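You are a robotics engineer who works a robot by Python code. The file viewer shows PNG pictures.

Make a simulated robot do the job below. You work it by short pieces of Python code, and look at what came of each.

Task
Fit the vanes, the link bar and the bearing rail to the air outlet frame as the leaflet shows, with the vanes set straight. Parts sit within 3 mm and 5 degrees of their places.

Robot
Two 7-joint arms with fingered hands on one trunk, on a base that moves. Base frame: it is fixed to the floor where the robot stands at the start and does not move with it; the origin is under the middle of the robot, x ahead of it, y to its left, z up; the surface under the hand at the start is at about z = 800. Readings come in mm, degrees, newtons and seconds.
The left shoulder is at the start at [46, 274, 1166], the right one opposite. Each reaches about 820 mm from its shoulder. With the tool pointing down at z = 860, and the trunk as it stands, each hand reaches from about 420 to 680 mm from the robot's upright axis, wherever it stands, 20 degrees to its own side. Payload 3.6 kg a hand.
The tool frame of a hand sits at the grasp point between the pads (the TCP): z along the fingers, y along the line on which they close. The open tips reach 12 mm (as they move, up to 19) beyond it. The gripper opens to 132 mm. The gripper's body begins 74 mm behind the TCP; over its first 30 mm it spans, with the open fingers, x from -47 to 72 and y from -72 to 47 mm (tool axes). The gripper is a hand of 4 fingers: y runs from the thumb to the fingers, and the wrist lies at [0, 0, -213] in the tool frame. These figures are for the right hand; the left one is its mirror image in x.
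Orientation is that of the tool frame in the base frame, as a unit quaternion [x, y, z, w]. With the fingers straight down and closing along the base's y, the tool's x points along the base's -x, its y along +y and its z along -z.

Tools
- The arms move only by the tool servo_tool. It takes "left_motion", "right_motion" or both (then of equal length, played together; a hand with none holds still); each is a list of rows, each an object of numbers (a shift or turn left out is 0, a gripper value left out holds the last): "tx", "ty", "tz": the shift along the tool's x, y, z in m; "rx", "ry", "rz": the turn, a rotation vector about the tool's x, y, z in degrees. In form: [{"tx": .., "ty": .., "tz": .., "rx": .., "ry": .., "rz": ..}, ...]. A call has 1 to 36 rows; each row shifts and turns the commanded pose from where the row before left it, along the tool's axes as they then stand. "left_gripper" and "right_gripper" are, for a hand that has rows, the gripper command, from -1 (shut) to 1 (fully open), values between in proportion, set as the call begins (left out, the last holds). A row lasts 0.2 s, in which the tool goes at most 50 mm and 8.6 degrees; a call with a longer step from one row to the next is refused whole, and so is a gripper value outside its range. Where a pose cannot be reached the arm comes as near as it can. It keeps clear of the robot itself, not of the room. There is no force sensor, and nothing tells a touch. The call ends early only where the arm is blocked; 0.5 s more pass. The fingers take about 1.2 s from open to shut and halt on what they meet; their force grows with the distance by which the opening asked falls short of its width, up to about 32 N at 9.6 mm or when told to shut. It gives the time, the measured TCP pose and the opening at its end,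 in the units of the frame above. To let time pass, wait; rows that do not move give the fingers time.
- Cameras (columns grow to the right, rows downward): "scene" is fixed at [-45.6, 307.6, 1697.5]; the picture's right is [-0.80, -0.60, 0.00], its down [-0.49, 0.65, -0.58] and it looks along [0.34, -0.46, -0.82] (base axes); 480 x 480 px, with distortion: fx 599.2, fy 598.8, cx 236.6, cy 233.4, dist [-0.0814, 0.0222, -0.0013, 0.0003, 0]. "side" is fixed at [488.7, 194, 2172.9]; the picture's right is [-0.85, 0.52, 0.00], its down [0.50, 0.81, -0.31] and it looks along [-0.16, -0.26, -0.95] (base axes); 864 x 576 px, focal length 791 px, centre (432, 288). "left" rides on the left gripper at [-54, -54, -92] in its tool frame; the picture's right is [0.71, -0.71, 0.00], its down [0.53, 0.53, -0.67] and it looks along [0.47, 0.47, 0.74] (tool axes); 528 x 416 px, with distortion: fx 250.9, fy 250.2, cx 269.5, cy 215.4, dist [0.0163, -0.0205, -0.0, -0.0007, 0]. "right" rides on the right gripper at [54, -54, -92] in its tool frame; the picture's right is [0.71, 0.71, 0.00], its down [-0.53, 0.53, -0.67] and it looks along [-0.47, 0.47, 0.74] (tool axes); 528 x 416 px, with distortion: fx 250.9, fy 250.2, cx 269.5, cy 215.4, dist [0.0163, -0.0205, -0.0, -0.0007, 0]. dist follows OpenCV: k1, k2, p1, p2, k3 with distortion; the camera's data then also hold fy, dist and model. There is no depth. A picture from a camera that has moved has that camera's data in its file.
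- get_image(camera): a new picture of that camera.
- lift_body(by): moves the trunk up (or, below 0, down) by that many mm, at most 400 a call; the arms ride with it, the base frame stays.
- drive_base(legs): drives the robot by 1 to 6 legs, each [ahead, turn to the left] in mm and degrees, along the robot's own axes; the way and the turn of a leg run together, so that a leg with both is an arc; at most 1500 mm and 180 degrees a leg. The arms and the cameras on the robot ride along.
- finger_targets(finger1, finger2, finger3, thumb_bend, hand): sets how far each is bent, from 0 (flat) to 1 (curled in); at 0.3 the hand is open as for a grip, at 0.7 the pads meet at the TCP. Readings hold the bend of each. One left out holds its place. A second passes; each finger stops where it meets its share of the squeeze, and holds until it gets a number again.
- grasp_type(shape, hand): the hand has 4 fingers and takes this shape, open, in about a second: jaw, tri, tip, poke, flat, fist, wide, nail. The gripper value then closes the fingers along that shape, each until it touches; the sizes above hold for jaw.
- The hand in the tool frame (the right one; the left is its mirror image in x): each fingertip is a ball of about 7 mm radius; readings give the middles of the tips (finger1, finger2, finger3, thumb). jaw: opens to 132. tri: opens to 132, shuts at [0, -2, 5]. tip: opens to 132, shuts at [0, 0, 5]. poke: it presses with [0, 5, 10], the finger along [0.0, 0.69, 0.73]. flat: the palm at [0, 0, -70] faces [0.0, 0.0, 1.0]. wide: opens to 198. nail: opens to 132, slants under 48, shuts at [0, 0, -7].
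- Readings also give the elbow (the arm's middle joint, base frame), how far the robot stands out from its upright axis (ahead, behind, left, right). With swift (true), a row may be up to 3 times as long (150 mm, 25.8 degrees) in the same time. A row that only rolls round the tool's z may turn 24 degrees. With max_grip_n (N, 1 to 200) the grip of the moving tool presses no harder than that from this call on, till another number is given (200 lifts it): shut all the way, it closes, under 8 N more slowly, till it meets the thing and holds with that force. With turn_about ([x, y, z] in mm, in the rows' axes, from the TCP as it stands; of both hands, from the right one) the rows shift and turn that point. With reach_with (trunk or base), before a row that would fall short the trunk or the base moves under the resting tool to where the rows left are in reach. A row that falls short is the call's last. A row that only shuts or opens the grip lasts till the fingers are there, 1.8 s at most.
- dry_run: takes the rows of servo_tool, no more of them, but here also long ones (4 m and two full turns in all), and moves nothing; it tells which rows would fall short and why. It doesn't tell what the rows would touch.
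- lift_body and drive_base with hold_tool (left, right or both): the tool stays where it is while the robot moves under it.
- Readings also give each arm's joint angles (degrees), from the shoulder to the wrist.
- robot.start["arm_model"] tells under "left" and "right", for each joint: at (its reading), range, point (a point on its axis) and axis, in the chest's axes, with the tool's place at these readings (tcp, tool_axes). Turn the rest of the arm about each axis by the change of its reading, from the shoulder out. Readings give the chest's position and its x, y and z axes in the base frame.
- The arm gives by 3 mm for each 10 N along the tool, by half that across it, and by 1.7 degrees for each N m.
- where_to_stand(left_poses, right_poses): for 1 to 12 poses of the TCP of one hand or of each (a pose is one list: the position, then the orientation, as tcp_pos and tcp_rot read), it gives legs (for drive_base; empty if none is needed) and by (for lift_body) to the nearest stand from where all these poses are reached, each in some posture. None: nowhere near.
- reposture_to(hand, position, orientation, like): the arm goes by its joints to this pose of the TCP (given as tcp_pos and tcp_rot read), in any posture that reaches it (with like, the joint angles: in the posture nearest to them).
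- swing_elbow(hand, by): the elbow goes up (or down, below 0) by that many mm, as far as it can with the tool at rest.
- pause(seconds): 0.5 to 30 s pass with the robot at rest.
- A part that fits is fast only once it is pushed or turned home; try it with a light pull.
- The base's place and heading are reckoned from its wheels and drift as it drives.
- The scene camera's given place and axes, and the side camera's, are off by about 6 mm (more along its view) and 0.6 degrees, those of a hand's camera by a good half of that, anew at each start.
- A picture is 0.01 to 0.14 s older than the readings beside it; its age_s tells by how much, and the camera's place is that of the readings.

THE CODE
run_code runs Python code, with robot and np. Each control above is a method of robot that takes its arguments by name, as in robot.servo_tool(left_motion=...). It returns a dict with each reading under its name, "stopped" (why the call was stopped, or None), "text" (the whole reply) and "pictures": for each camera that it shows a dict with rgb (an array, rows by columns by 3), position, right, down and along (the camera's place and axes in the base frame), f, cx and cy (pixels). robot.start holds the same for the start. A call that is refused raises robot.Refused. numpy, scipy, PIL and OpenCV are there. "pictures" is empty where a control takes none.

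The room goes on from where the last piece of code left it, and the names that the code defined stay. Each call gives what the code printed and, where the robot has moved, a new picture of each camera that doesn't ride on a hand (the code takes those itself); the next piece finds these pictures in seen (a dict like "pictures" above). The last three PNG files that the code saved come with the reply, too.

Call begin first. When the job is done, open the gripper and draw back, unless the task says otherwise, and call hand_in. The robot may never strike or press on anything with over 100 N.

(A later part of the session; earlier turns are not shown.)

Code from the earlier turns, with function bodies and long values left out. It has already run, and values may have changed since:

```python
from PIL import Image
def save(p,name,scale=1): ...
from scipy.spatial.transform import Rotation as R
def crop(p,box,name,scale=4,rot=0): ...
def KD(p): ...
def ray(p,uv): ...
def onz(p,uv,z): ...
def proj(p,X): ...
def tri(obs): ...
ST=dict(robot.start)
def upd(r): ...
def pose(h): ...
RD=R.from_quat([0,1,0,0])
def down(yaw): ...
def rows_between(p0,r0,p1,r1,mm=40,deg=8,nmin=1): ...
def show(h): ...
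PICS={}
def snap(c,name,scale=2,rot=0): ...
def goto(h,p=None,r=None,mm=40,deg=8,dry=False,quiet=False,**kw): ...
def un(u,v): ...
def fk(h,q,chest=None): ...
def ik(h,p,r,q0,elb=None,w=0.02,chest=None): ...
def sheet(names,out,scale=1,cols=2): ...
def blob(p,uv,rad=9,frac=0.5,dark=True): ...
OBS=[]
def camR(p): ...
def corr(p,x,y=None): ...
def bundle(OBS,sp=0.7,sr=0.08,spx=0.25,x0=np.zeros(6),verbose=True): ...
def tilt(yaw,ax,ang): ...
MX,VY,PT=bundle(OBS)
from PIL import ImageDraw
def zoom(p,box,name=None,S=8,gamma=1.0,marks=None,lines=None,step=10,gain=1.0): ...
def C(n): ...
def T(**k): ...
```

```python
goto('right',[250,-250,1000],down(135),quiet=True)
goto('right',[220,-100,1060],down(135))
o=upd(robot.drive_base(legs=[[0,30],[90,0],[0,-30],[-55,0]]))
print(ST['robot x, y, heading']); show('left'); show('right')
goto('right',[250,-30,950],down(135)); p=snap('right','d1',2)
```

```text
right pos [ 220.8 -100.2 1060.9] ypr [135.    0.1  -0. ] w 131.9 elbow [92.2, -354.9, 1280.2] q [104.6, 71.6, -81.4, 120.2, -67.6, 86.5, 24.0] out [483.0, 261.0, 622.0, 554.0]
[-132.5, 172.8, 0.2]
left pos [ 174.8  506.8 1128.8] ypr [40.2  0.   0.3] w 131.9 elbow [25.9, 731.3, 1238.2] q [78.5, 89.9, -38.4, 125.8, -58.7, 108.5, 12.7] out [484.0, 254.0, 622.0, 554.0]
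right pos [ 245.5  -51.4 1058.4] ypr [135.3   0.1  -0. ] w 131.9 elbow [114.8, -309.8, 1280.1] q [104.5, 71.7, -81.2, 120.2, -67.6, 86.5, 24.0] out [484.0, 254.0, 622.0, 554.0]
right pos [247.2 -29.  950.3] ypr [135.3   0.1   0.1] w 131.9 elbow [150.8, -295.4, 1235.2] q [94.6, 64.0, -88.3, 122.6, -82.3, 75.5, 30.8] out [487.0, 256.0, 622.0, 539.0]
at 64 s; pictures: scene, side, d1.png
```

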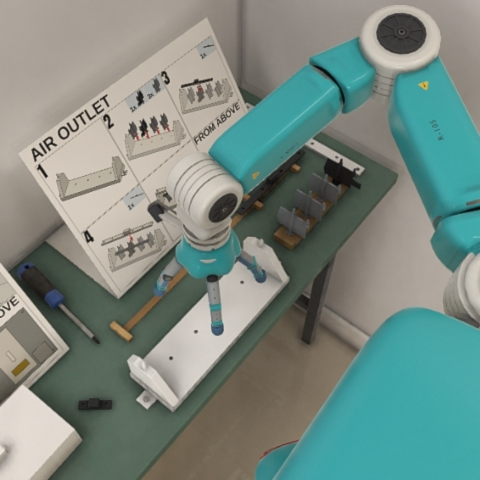

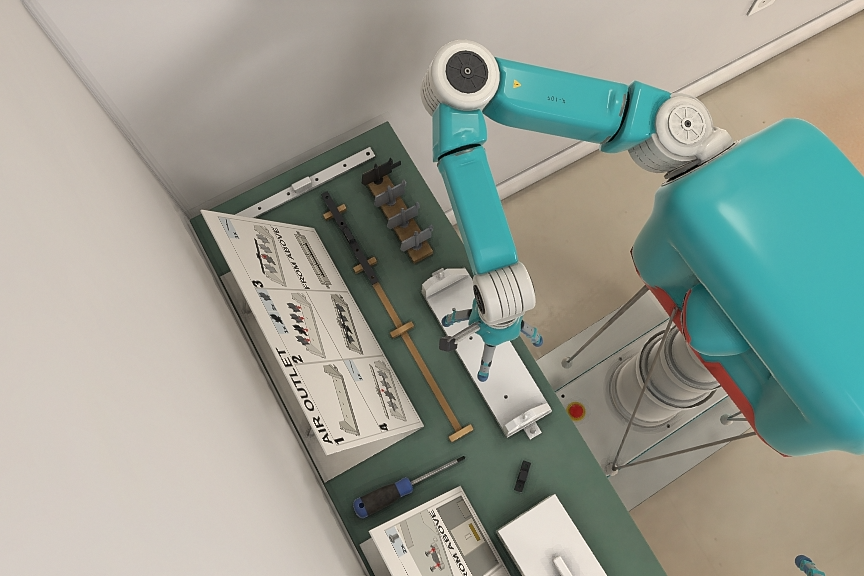

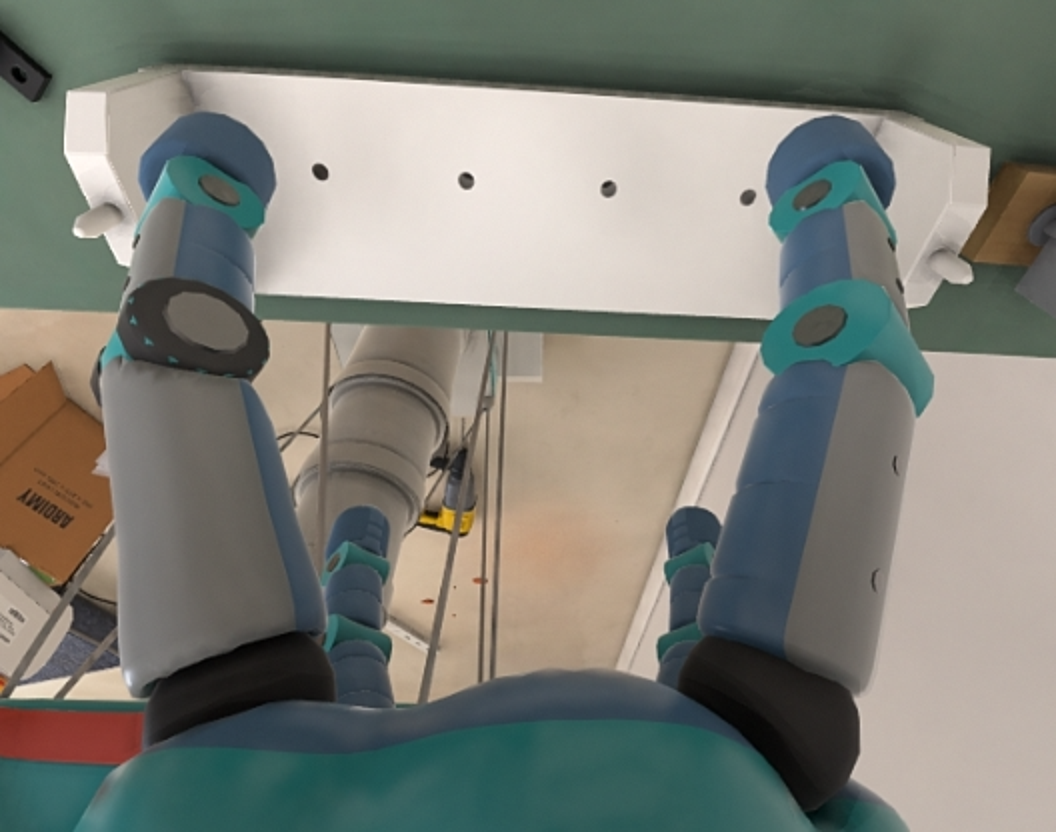

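```python
def findholes(p,P,keys,rad=9,frac=.3,maxrow=320):
    out={}
    for k in keys:
        uv=proj(p,P[k])[0]
        if 8<uv[1]<maxrow and 8<uv[0]<520:
            c,d,con=blob(p,uv,rad,frac); out[k]=(c,d,con,np.linalg.norm(c-uv))
    return out
HK=['H0','H1','H2','H3']
d1=C('d1')
for k,uv in zip(HK,[(160,86),(233,90.5),(304,94),(374,99)]):
    c,d,con=blob(d1,uv,9,.3); X=onz(d1,c,814.6); print(k,X,X-PT[k],d)
CAMT={'left':(np.array([-54,-54,-92.]),np.array([[.7071,-.7071,0],[.526,.526,-.668],[.4725,.4725,.744]]).T),
      'right':(np.array([54,-54,-92.]),np.array([[.7071,.7071,0],[-.526,.526,-.668],[-.4725,.4725,.744]]).T)}
def lookat(h,cam,tgt,up_off=0,roll=0):
    cam=np.array(cam,float); a=np.array(tgt,float)-cam; a/=np.linalg.norm(a)
    d=np.array([0,0,1.])-a*a[2]; d/=np.linalg.norm(d); r=np.cross(d,a)
    Rc=R.from_matrix(np.stack([r,d,a],1))*R.from_euler('z',roll,degrees=True)*R.from_euler('x',-up_off,degrees=True)
    Rt=Rc*R.from_matrix(CAMT[h][1]).inv()
    return cam-Rt.apply(CAMT[h][0]),Rt
TIPS=np.array([[73,0,5],[0,73,5],[-73,0,5],[0,-73,5.]])
for cam in [(110,200,930),(90,140,920),(60,100,900),(100,100,950),(130,230,960),(80,60,900)]:
    for uo in (0,15):
        p,r=lookat('left',cam,(262,0,840),uo)
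        q,e,eb=ik('left',p,r,np.array(ST['left_joint angles']))
        print(cam,uo,p.round(),'wrist',(p+r.apply([0,0,-213])).round(),'minz',(p+r.apply(TIPS)).round().tolist(),round(e,1),q.round())
        print('    ',robot.where_to_stand(left_poses=[list(p)+list(r.as_quat())])['text'].replace('\n',' '))
```

```text
H0 [265.34  58.79 814.6 ] [-0.64 -1.02 -0.07] 8.45637660987123
H1 [262.47  -1.67 814.6 ] [-0.48 -1.37  0.04] 8.26783212565235
H2 [259.77 -62.18 814.6 ] [-0.09 -1.62 -0.03] 8.141746360442237
H3 [ 256.86 -122.88  814.6 ] [ 0.09 -2.    0.09] 8.149683870496853
(110, 200, 930) 0 [177. 112. 885.] wrist [ 116.  192. 1073.] minz [[247.0, 105.0, 905.0], [165.0, 42.0, 905.0], [110.0, 115.0, 856.0], [192.0, 177.0, 856.0]] 0.0 [  39.    2.  -53.  121. -155.  107.  163.]
     legs: [] by: 0.0
(110, 200, 930) 15 [182. 106. 916.] wrist [  93.  222. 1070.] minz [[248.0, 104.0, 947.0], [166.0, 42.0, 947.0], [120.0, 101.0, 876.0], [202.0, 164.0, 876.0]] 0.0 [ 97.  24. -98. 130.  31. -62.  50.]
     legs: [] by: 0.0
(90, 140, 920) 0 [176.  70. 875.] wrist [  98.  134. 1063.] minz [[246.0, 80.0, 895.0], [180.0, -0.0, 895.0], [110.0, 57.0, 846.0], [175.0, 137.0, 846.0]] 0.0 [ 114.    7. -105.  113.   58.  -52.   62.]
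     legs: [] by: 0.0
(90, 140, 920) 15 [182.  65. 905.] wrist [  69.  157. 1060.] minz [[246.0, 79.0, 937.0], [181.0, -1.0, 937.0], [123.0, 47.0, 866.0], [188.0, 127.0, 866.0]] 0.0 [ 93.  11. -92. 121.  35. -78.  56.]
     legs: [] by: 100.0
(60, 100, 900) 0 [162.  49. 865.] wrist [  58.  101. 1043.] minz [[226.0, 75.0, 889.0], [181.0, -17.0, 889.0], [103.0, 21.0, 832.0], [149.0, 114.0, 832.0]] 0.0 [102.  -0. -97. 109.  52. -74.  70.]
     legs: [] by: -100.0
(60, 100, 900) 15 [167.  47. 896.] wrist [  25.  117. 1038.] minz [[224.0, 76.0, 931.0], [178.0, -16.0, 931.0], [117.0, 14.0, 854.0], [162.0, 107.0, 854.0]] 0.0 [ 19. -15. -66. 114. -25. -98.  -8.]
     legs: [] by: 200.0
(100, 100, 950) 0 [186.  47. 886.] wrist [ 130.   82. 1089.] minz [[256.0, 64.0, 897.0], [202.0, -24.0, 897.0], [118.0, 28.0, 865.0], [173.0, 116.0, 865.0]] 0.0 [ 161.  -19. -131.   98.   26.   12.  141.]
     legs: [] by: 0.0
(100, 100, 950) 15 [197.  40. 915.] wrist [  98.  101. 1093.] minz [[263.0, 60.0, 939.0], [209.0, -28.0, 939.0], [136.0, 17.0, 882.0], [190.0, 105.0, 882.0]] 0.0 [115.   6. -99. 108.  62. -60.  63.]
     legs: [] by: 0.0
(130, 230, 960) 0 [183. 137. 907.] wrist [ 141.  212. 1102.] minz [[253.0, 120.0, 923.0], [163.0, 69.0, 923.0], [116.0, 151.0, 881.0], [205.0, 202.0, 881.0]] 0.0 [ 140.   11. -128.  123.   36.  -13.   76.]
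     legs: [] by: 0.0
(130, 230, 960) 15 [188. 128. 936.] wrist [ 122.  244. 1102.] minz [[255.0, 116.0, 964.0], [165.0, 65.0, 964.0], [125.0, 135.0, 900.0], [215.0, 186.0, 900.0]] 0.0 [ 114.   30. -108.  131.   37.  -41.   52.]
     legs: [] by: 0.0
(80, 60, 900) 0 [187.  25. 860.] wrist [  84.   59. 1043.] minz [[248.0, 59.0, 882.0], [215.0, -39.0, 882.0], [131.0, -11.0, 829.0], [163.0, 87.0, 829.0]] 0.0 [ 95.  -4. -91.  96.  54. -81.  63.]
     legs: [] by: 0.0
(80, 60, 900) 15 [193.  23. 890.] wrist [  48.   70. 1039.] minz [[247.0, 59.0, 924.0], [215.0, -39.0, 924.0], [146.0, -16.0, 850.0], [178.0, 82.0, 850.0]] 0.0 [ 22. -23. -62. 101. -29. -98.  -3.]
     legs: [] by: 0.0
at 64 s; pictures: scene, side
```

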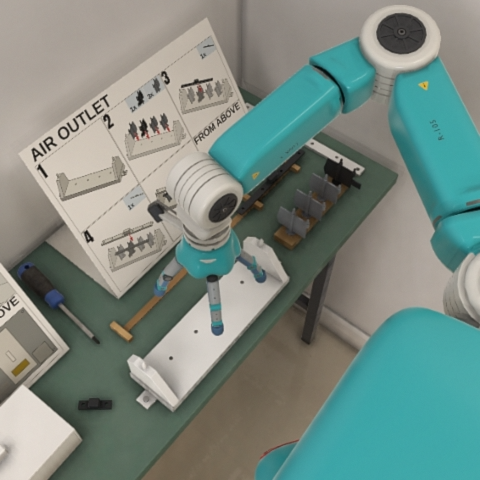

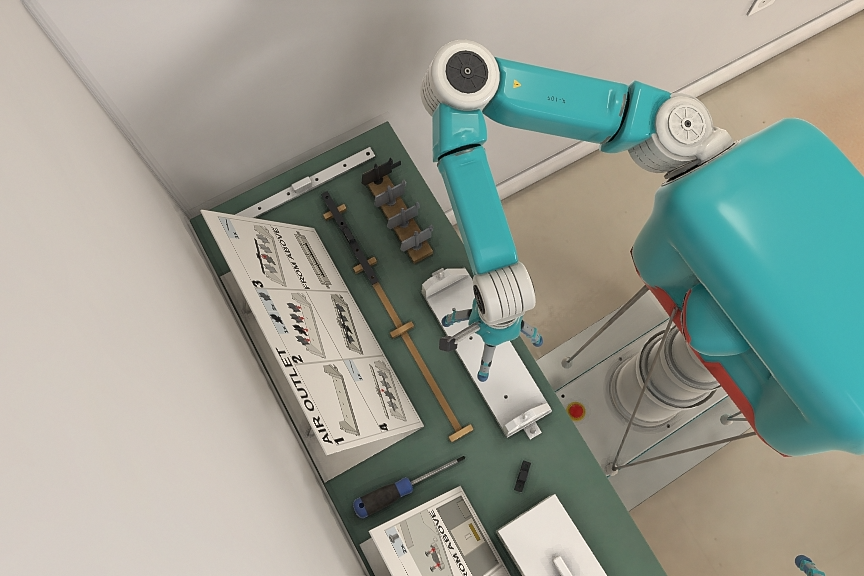

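```python
p,r=lookat('left',(120,270,1000),(255,-10,870),0)
print(p,(r*RD.inv()).as_euler('ZYX',degrees=True))
goto('left',[175,380,1100],down(-90),quiet=True)
if goto('left',p,r,dry=True):
    goto('left',p,r)
    o=upd(robot.servo_tool(right_motion=[{}],right_gripper=-0.6)); print(ST['right_gripper_width'],ST['right_fingertips'],ST['right_bend'])
    snap('left','e1',2,180); snap('right','e2',2)
```

```text
[167.09 172.33 949.61] [163.64  17.64  18.54]
every row is in reach
left pos [168.4 171.8 950.4] ypr [163.7  17.8  18.9] w 131.9 elbow [220.5, 531.6, 1141.5] q [83.9, 36.2, -72.1, 133.9, -112.0, 74.0, -172.8] out [487.0, 259.0, 418.0, 540.0]
25.9 [[14.8, -0.6, 2.8], [-0.7, 16.6, 3.8], [-15.2, 0.1, 2.7], [0.2, -17.4, 4.3]] [0.66, 0.66, 0.66, 0.62]
at 74 s; pictures: scene, side, e1.png, e2.png
```

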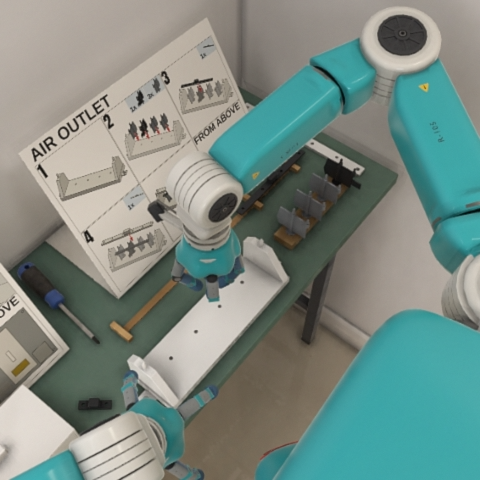

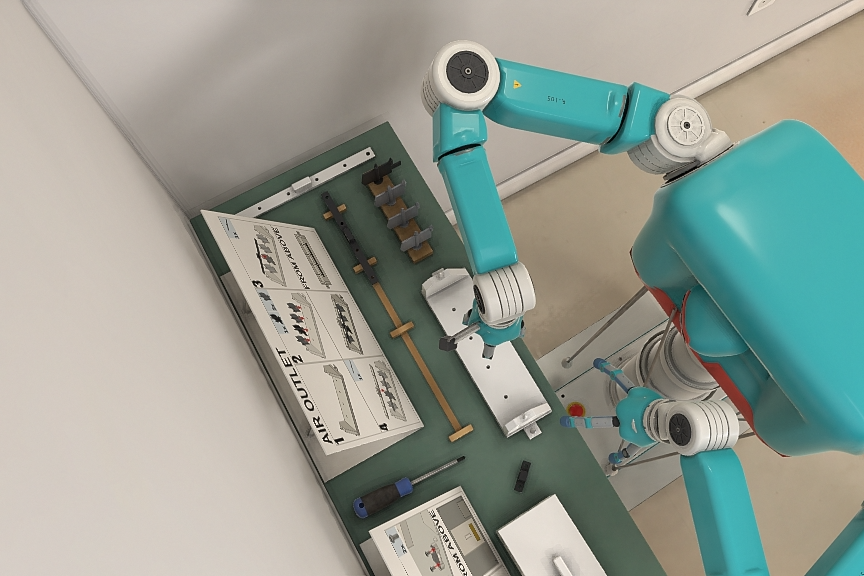

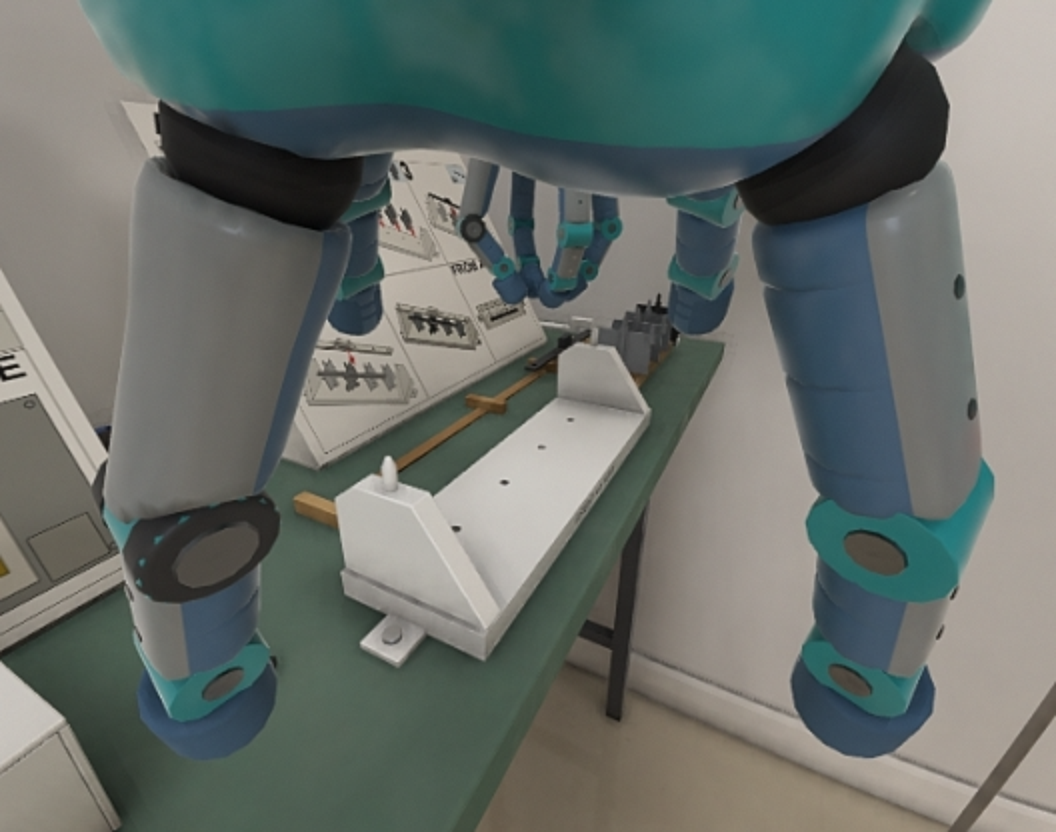

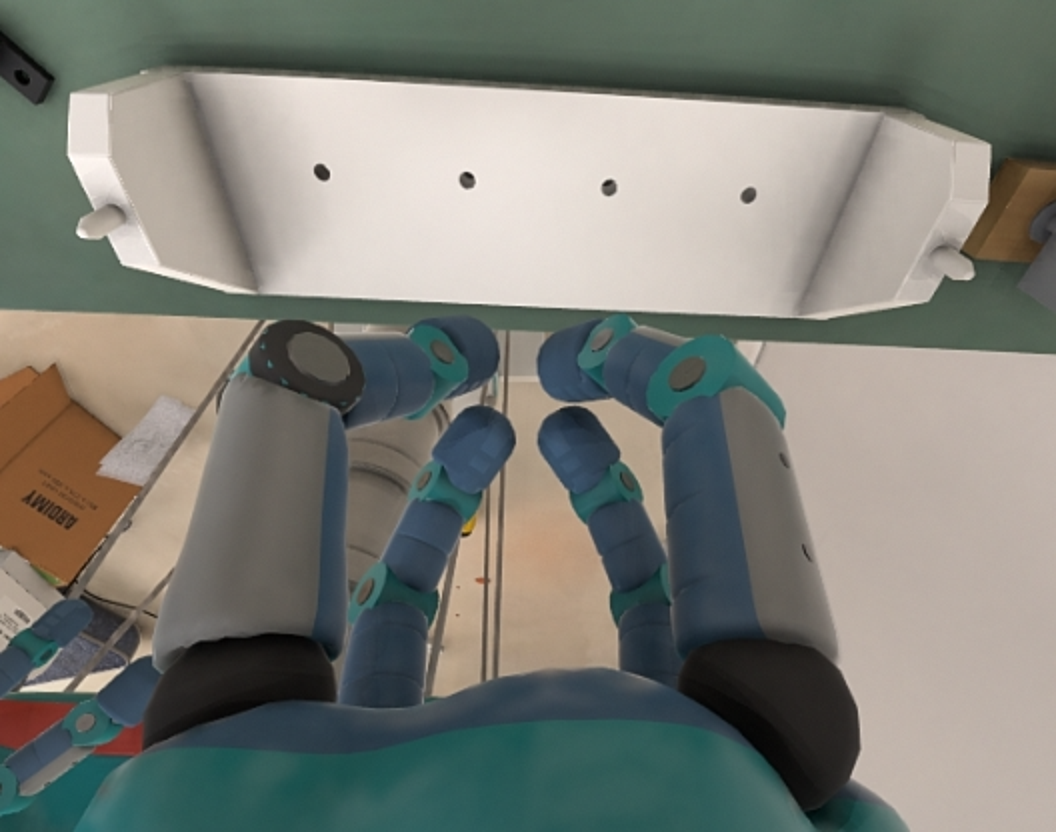

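```python
def rel(h,d=(0,0,0),w=(0,0,0),mm=10,deg=4,about=None,quiet=True,**kw):
    p0,r0=pose(h); Rw=R.from_rotvec(np.radians(np.array(w,float)))
    p1=p0+np.array(d,float)
    if about is not None: p1=np.array(about)+Rw.apply(p0-np.array(about))+np.array(d,float)
    rows=rows_between(p0,r0,p1,Rw*r0,mm,deg)
    for i in range(0,len(rows),36):
        o=upd(robot.servo_tool(**{h+'_motion':rows[i:i+36]},**kw))
    extra=[l for l in o['text'].split('\n') if not l.startswith(('left_','right_','chest','stands','robot x','trunk tr','clock','left joints','right joints'))]
    if extra: print('>>',extra)
    if not quiet: show(h)
    return o
def grip(h,v,**kw):
    o=upd(robot.servo_tool(**{h+'_motion':[{}],h+'_gripper':v},**kw))
    print('width',ST[h+'_gripper_width'],'tips',ST[h+'_fingertips'],'bend',ST[h+'_bend']); return o
def camtcp(n):
    p=PICS[n]; h='right' if p.get('hand','right')=='right' else 'left'
    Rt=camR(p)*R.from_matrix(CAMT[h][1]).inv()
    return p['position']-Rt.apply(CAMT[h][0]),Rt
grip('right',-0.42)
YV=132.3
goto('right',[248.5,-262,950],down(YV),quiet=True)
goto('right',[248.5,-262.5,900],down(YV),mm=20)
p=snap('right','f1',2); print(camtcp('f1')[0])
zoom(p,(190,60,340,260),'a.png',6,0.7,marks=proj(C('f1'),[[248.5,-262.5,881],[218.3,-261.5,874.3],[276.8,-263.6,864.6],[248.5,-262.5,816]]))
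```

```text
width 38.0 tips [[26.1, 0.6, 5.7], [0.2, 26.5, 4.6], [-25.8, 0.0, 5.8], [-0.6, -26.2, 5.1]] bend [0.58, 0.59, 0.58, 0.58]
right pos [ 246.5 -262.   900.6] ypr [132.1  -0.   -0.1] w 38.3 elbow [12.1, -393.2, 1220.9] q [80.5, 95.0, -93.3, 115.6, -84.0, 67.7, -6.8] out [485.0, 255.0, 418.0, 643.0]
[ 247.76 -260.57  900.2 ]
at 78 s; pictures: scene, side, f1.png, a.png
```

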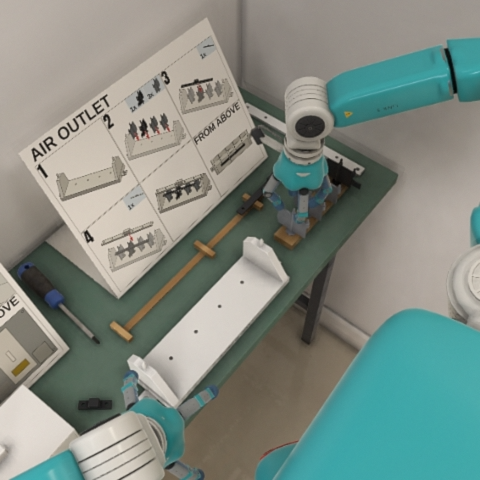

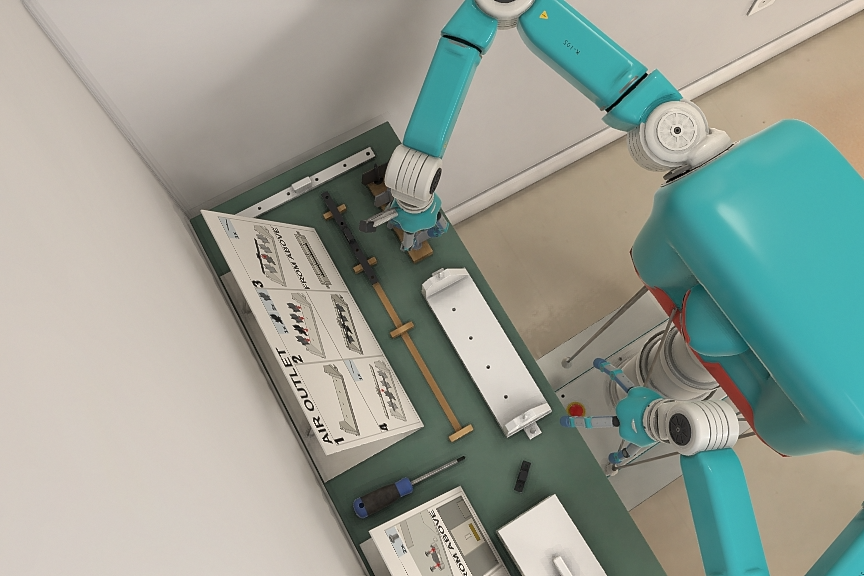

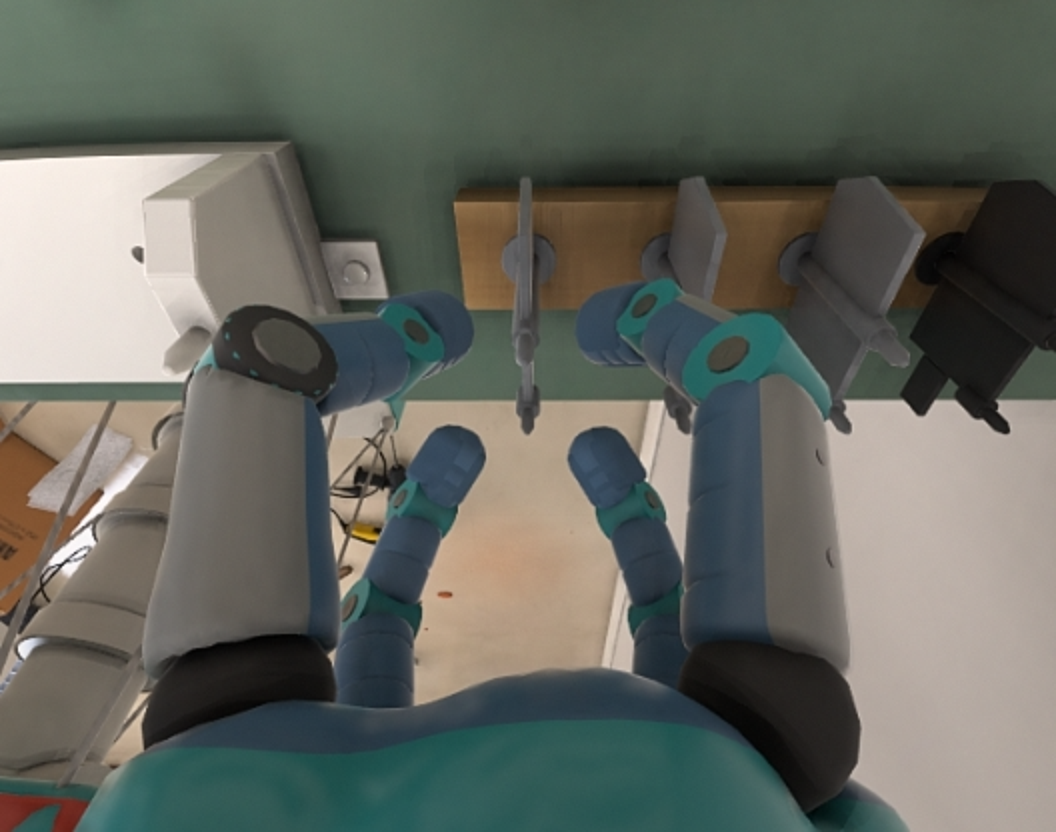

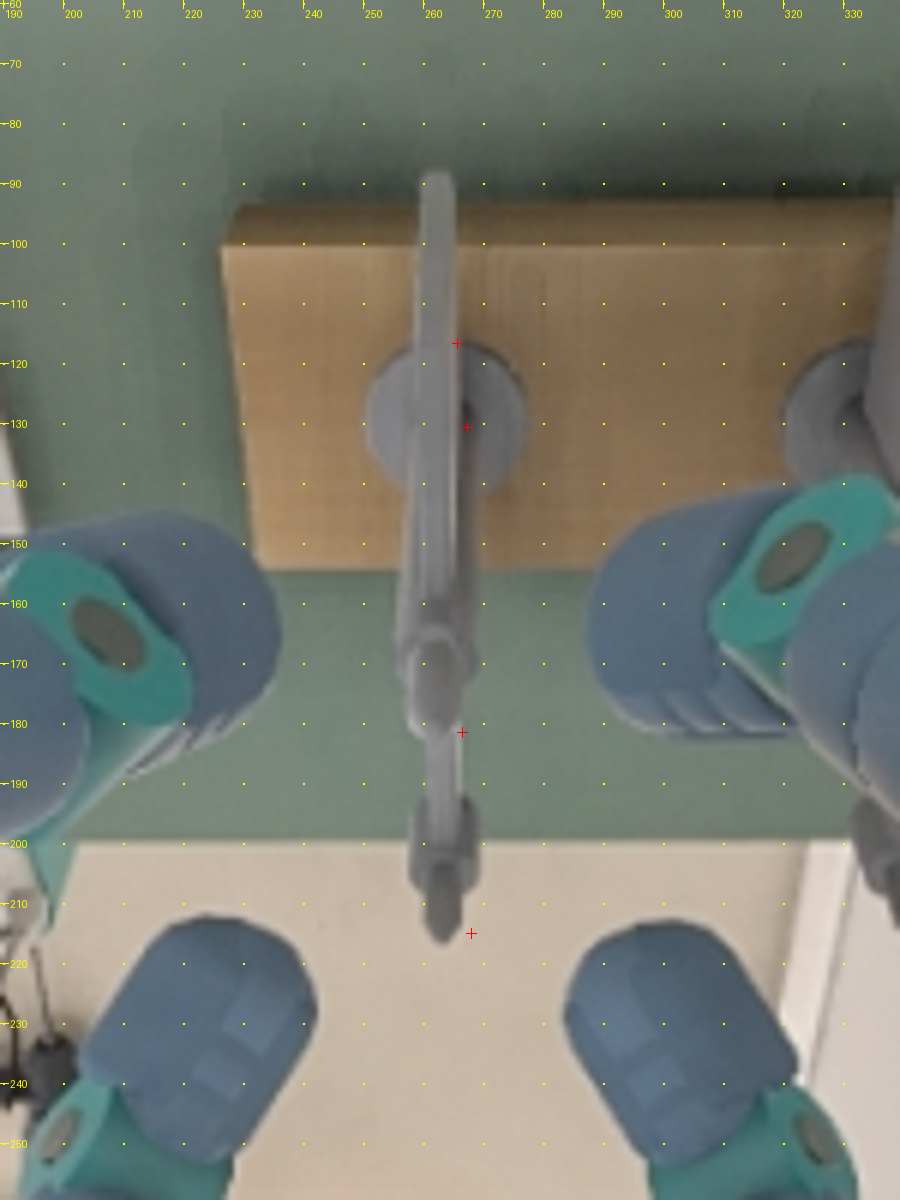

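```python
print(onz(C('f1'),(261.8,180.3),881),onz(C('f1'),(263.8,129.5),816))
rel('right',(1.0,0,-44),mm=8,quiet=False)
p=snap('right','f2',2); print(camtcp('f2')[0])
grip('right',-1,max_grip_n=12)
p=snap('right','f3',2); show('right')
a=zoom(PICS['f2'],(200,110,330,290),None,5,0.7); b=zoom(PICS['f3'],(200,110,330,290),None,5,0.7)
def cat(ims,name):
    S=Image.new('RGB',(sum(i.width for i in ims),max(i.height for i in ims))); x=0
    for i in ims: S.paste(i,(x,0)); x+=i.width
    S.save(name)
cat([a,b],'a.png')
```

```text
[ 249.41 -259.95  881.  ] [ 249.6  -259.95  816.  ]
right pos [ 247.4 -263.5  857.6] ypr [132.1  -0.   -0.1] w 38.3 elbow [23.2, -391.9, 1203.8] q [75.6, 91.7, -94.9, 113.8, -88.2, 62.1, -5.4] out [486.0, 254.0, 418.0, 642.0]
[ 247.42 -261.72  856.52]
width 4.2 tips [[9.2, 0.2, 6.1], [0.3, 8.7, 5.0], [-8.0, -0.3, 4.8], [-0.1, -8.7, 4.1]] bend [0.68, 0.69, 0.69, 0.69]
right pos [ 247.3 -263.5  857.8] ypr [132.1  -0.   -0.1] w 4.2 elbow [22.8, -393.0, 1206.7] q [75.6, 91.7, -94.9, 113.9, -88.2, 62.1, -5.4] out [486.0, 253.0, 418.0, 642.0]
at 81 s; pictures: scene, side, f2.png, f3.png, a.png
```

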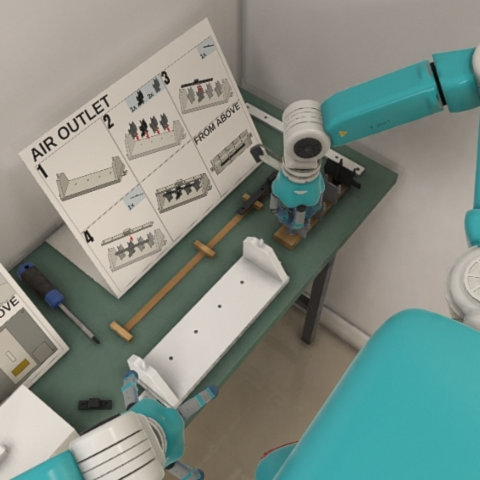

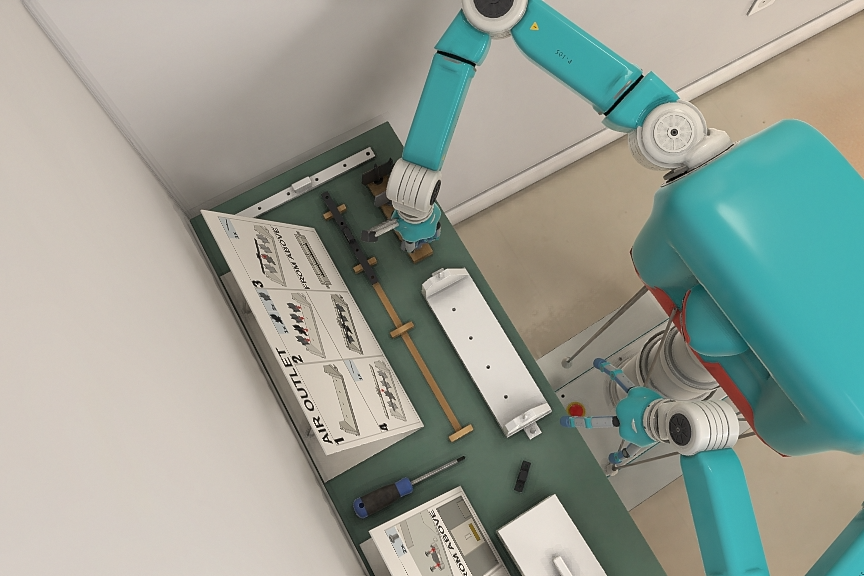

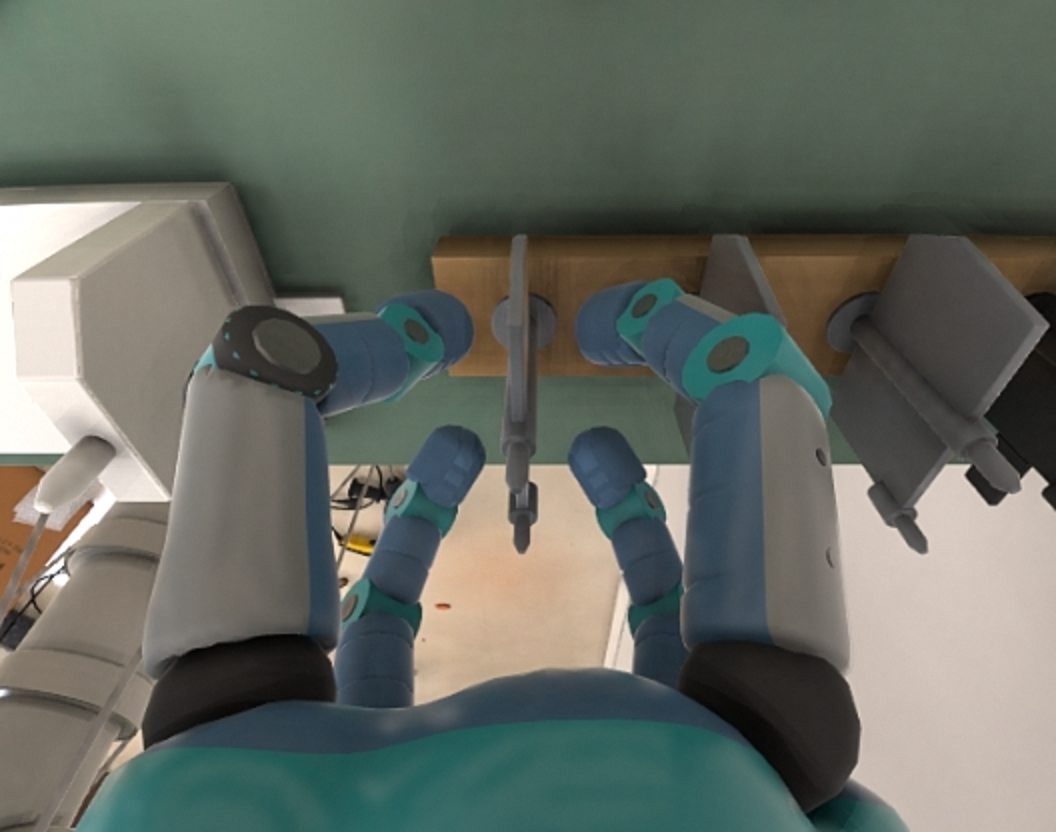

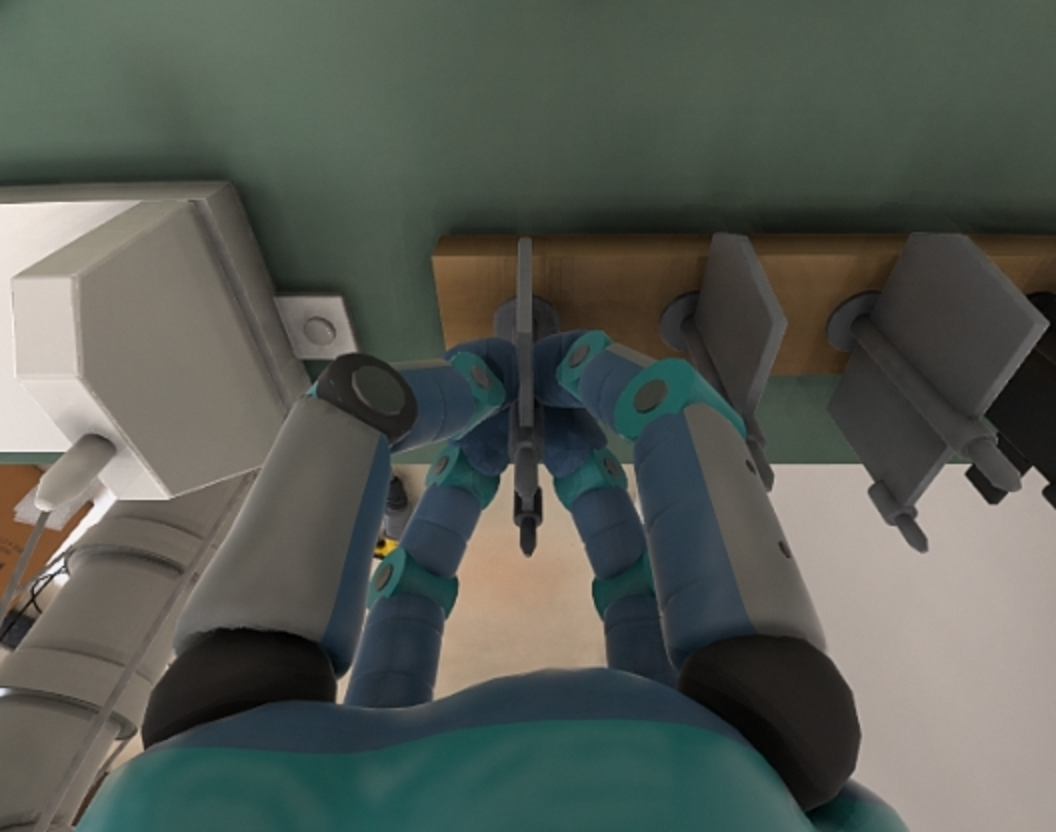

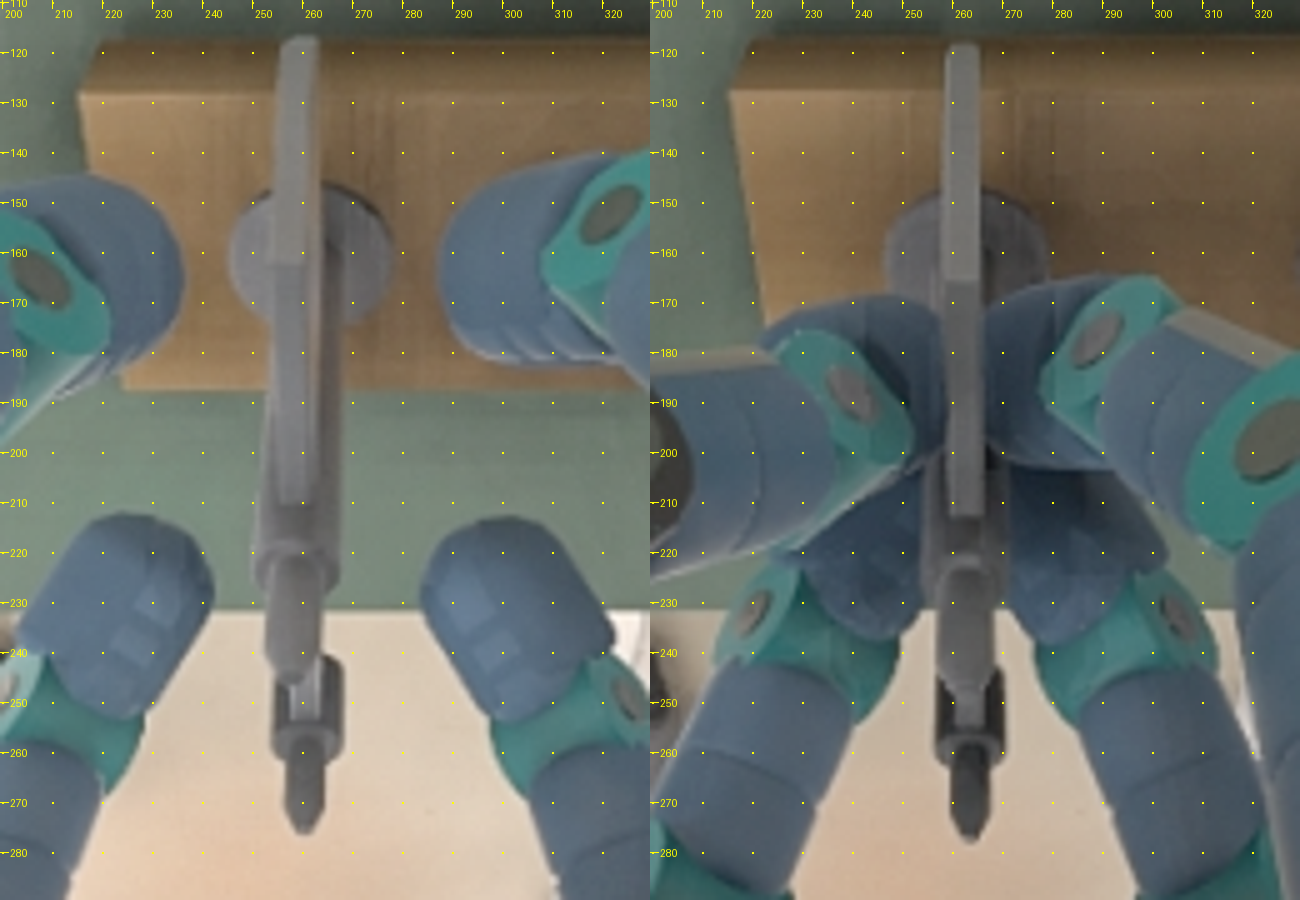

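```python
rel('right',(0,0,15),mm=4)
snap('right','f4',2)
rel('right',(0,0,75),mm=12,quiet=False)
snap('right','f5',2); print(ST['right_fingertips'])
cat([zoom(PICS[n],(215,110,310,290),None,5,0.7) for n in ['f3','f4','f5']],'a.png')
```

```text
right pos [ 248.9 -263.   946.9] ypr [131.9  -0.1   0.3] w 5.1 elbow [1.5, -392.6, 1232.0] q [83.3, 97.1, -88.0, 115.5, -79.7, 75.3, -8.1] out [488.0, 254.0, 418.0, 643.0]
[[8.7, -0.3, 4.4], [-0.1, 8.1, 4.4], [-7.6, 0.2, 4.2], [0.1, -7.7, 5.5]]
at 84 s; pictures: scene, side, f4.png, f5.png, a.png
```

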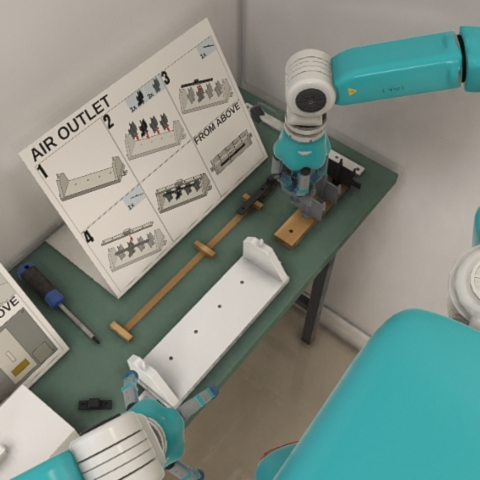

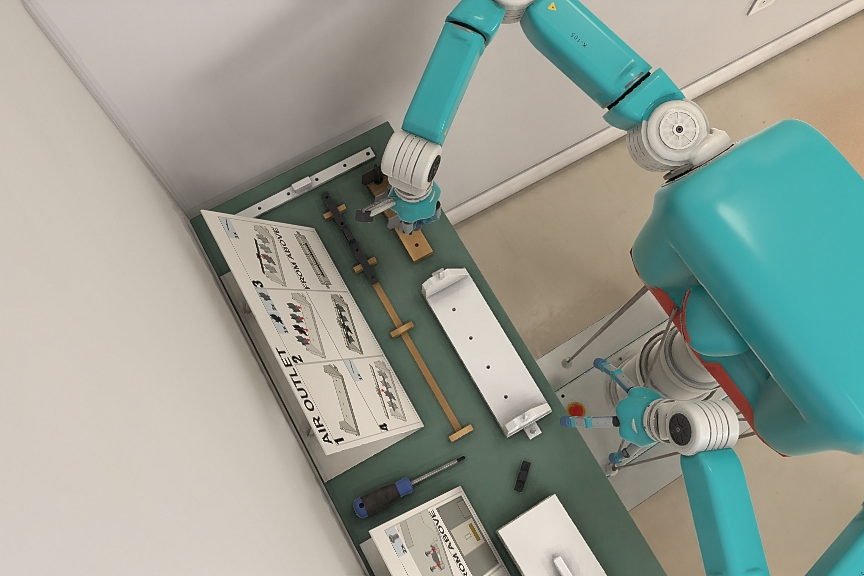

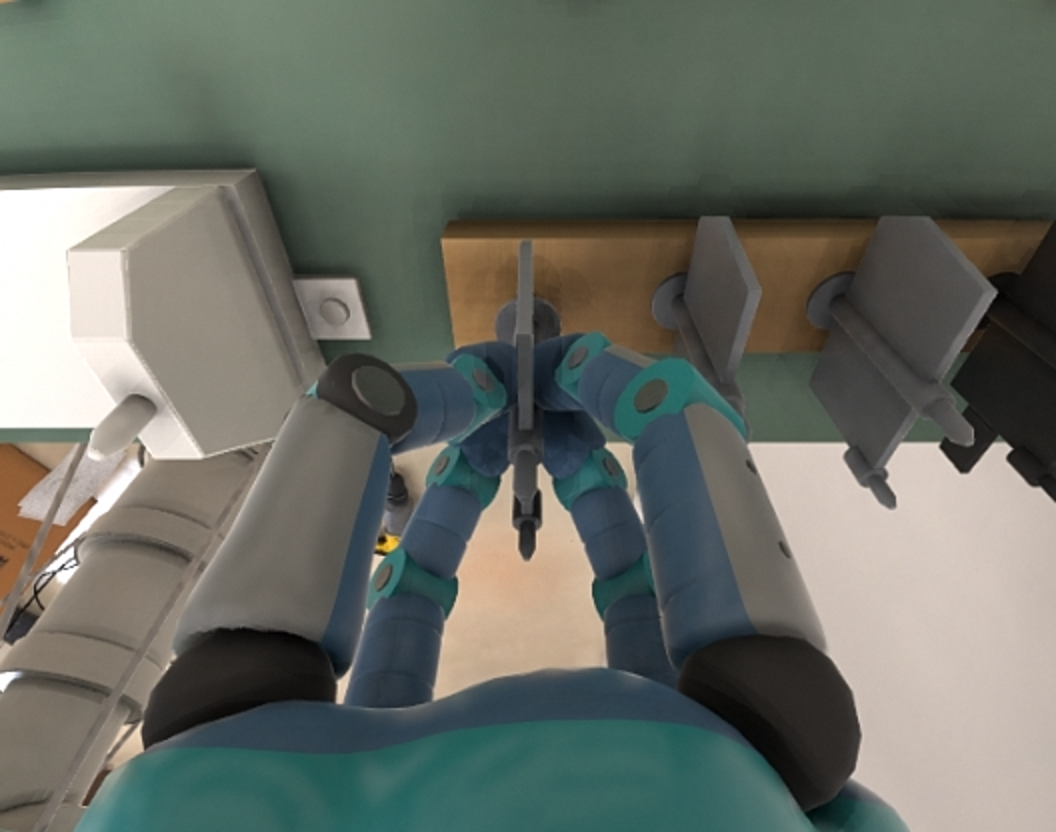

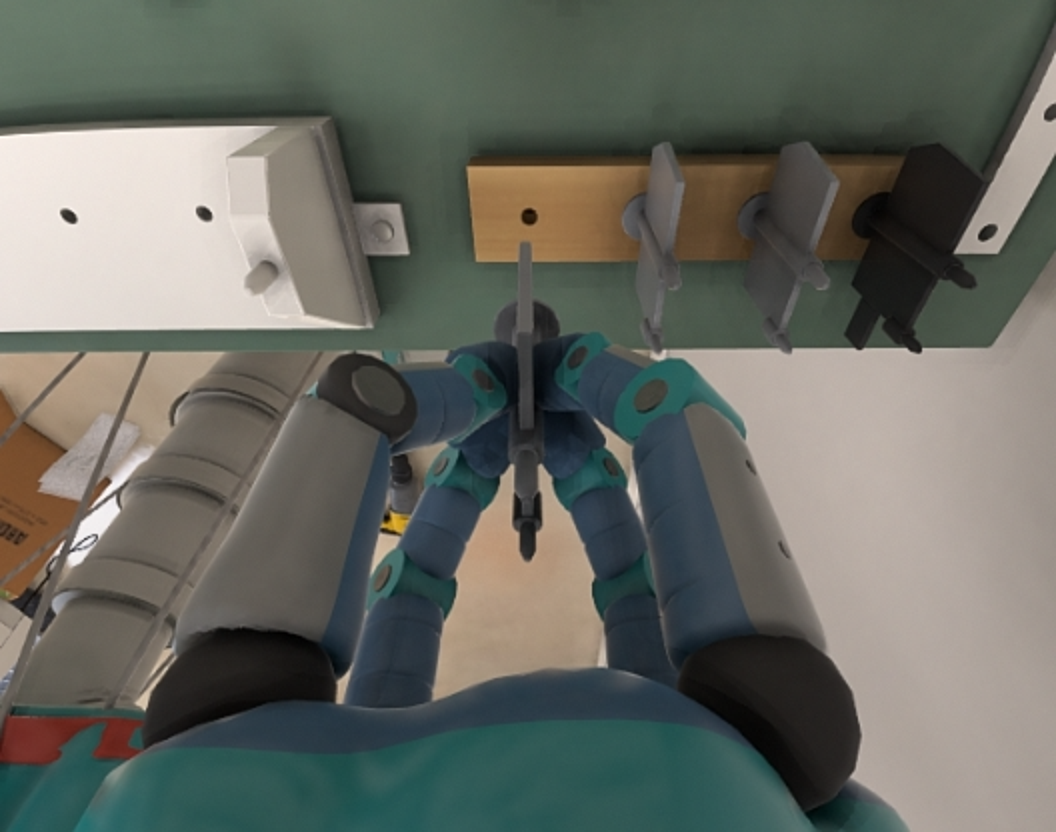

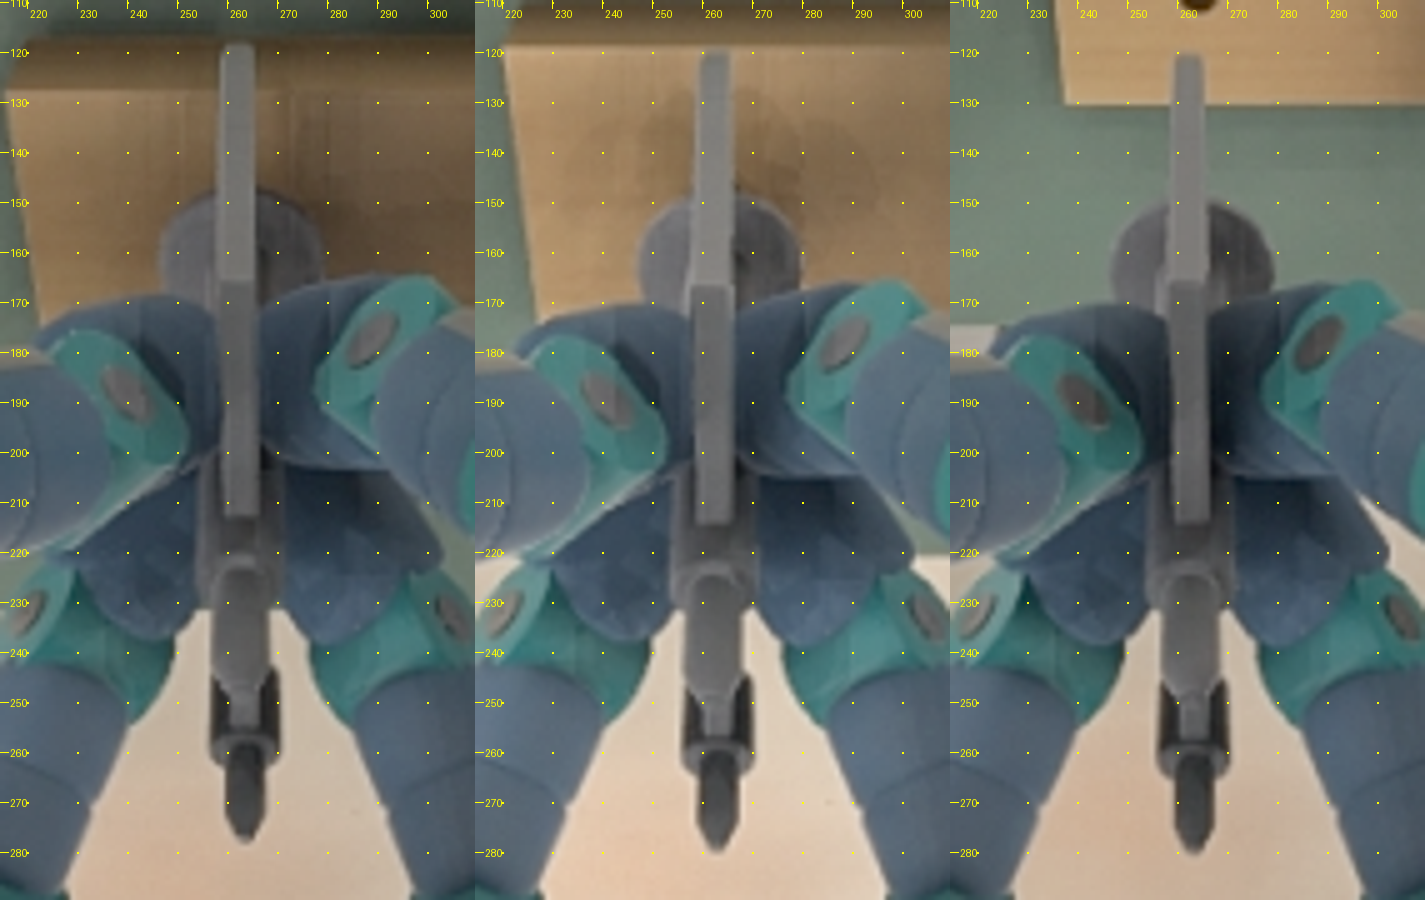

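```python
rel('right',(0,0,15),mm=12)
p0,r0=pose('left')
goto('left',[200,300,1100],r0)
p,r=lookat('left',(120,120,930),(257,-100,835),5)
print(p, (p+r.apply(TIPS)).round())
pp=np.array([210,280,1100.])
q,e,eb=ik('left',pp,r,np.array([100,25,-95,125,40,-60,50.])); print(q,e,eb)
o=upd(robot.reposture_to(hand='left',position=list(pp),orientation=list(r.as_quat()),like=list(q))); show('left')
goto('left',p,r,dry=True)
```

```text
!! SHORT 68.7 0.5 ['left hand out of reach, approached as far as the arm can: row 4 (row 4: joint 3, 5 at its end (1 is at the shoulder); short by 29.0 mm and 0.0 degrees)', "left joints allow a turn about the tool's z of: [70.0, -270.0]"]
left pos [ 189.7  255.2 1049. ] ypr [163.6  17.5  18.6] w 131.9 elbow [9.9, 462.6, 1462.8] q [164.3, 39.4, -146.7, 135.9, -163.5, -12.7, -100.8] out [487.0, 254.0, 358.0, 642.0]
[180.32  23.13 894.32] [[248.  11. 918.]
 [161. -43. 918.]
 [115.  30. 862.]
 [203.  85. 862.]]
[100.86  72.11 -66.78 137.52  99.43 -60.81 -10.19] 0.014875479560563213 [ 112.8   665.37 1270.8 ]
left pos [ 210.3  279.4 1101.1] ypr [171.9  22.9  24.7] w 131.9 elbow [113.6, 666.8, 1266.1] q [99.1, 71.8, -64.2, 137.4, 99.3, -62.3, -10.3] out [487.0, 260.0, 553.0, 642.0]
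every row is in reach
at 94 s; pictures: scene, side
```

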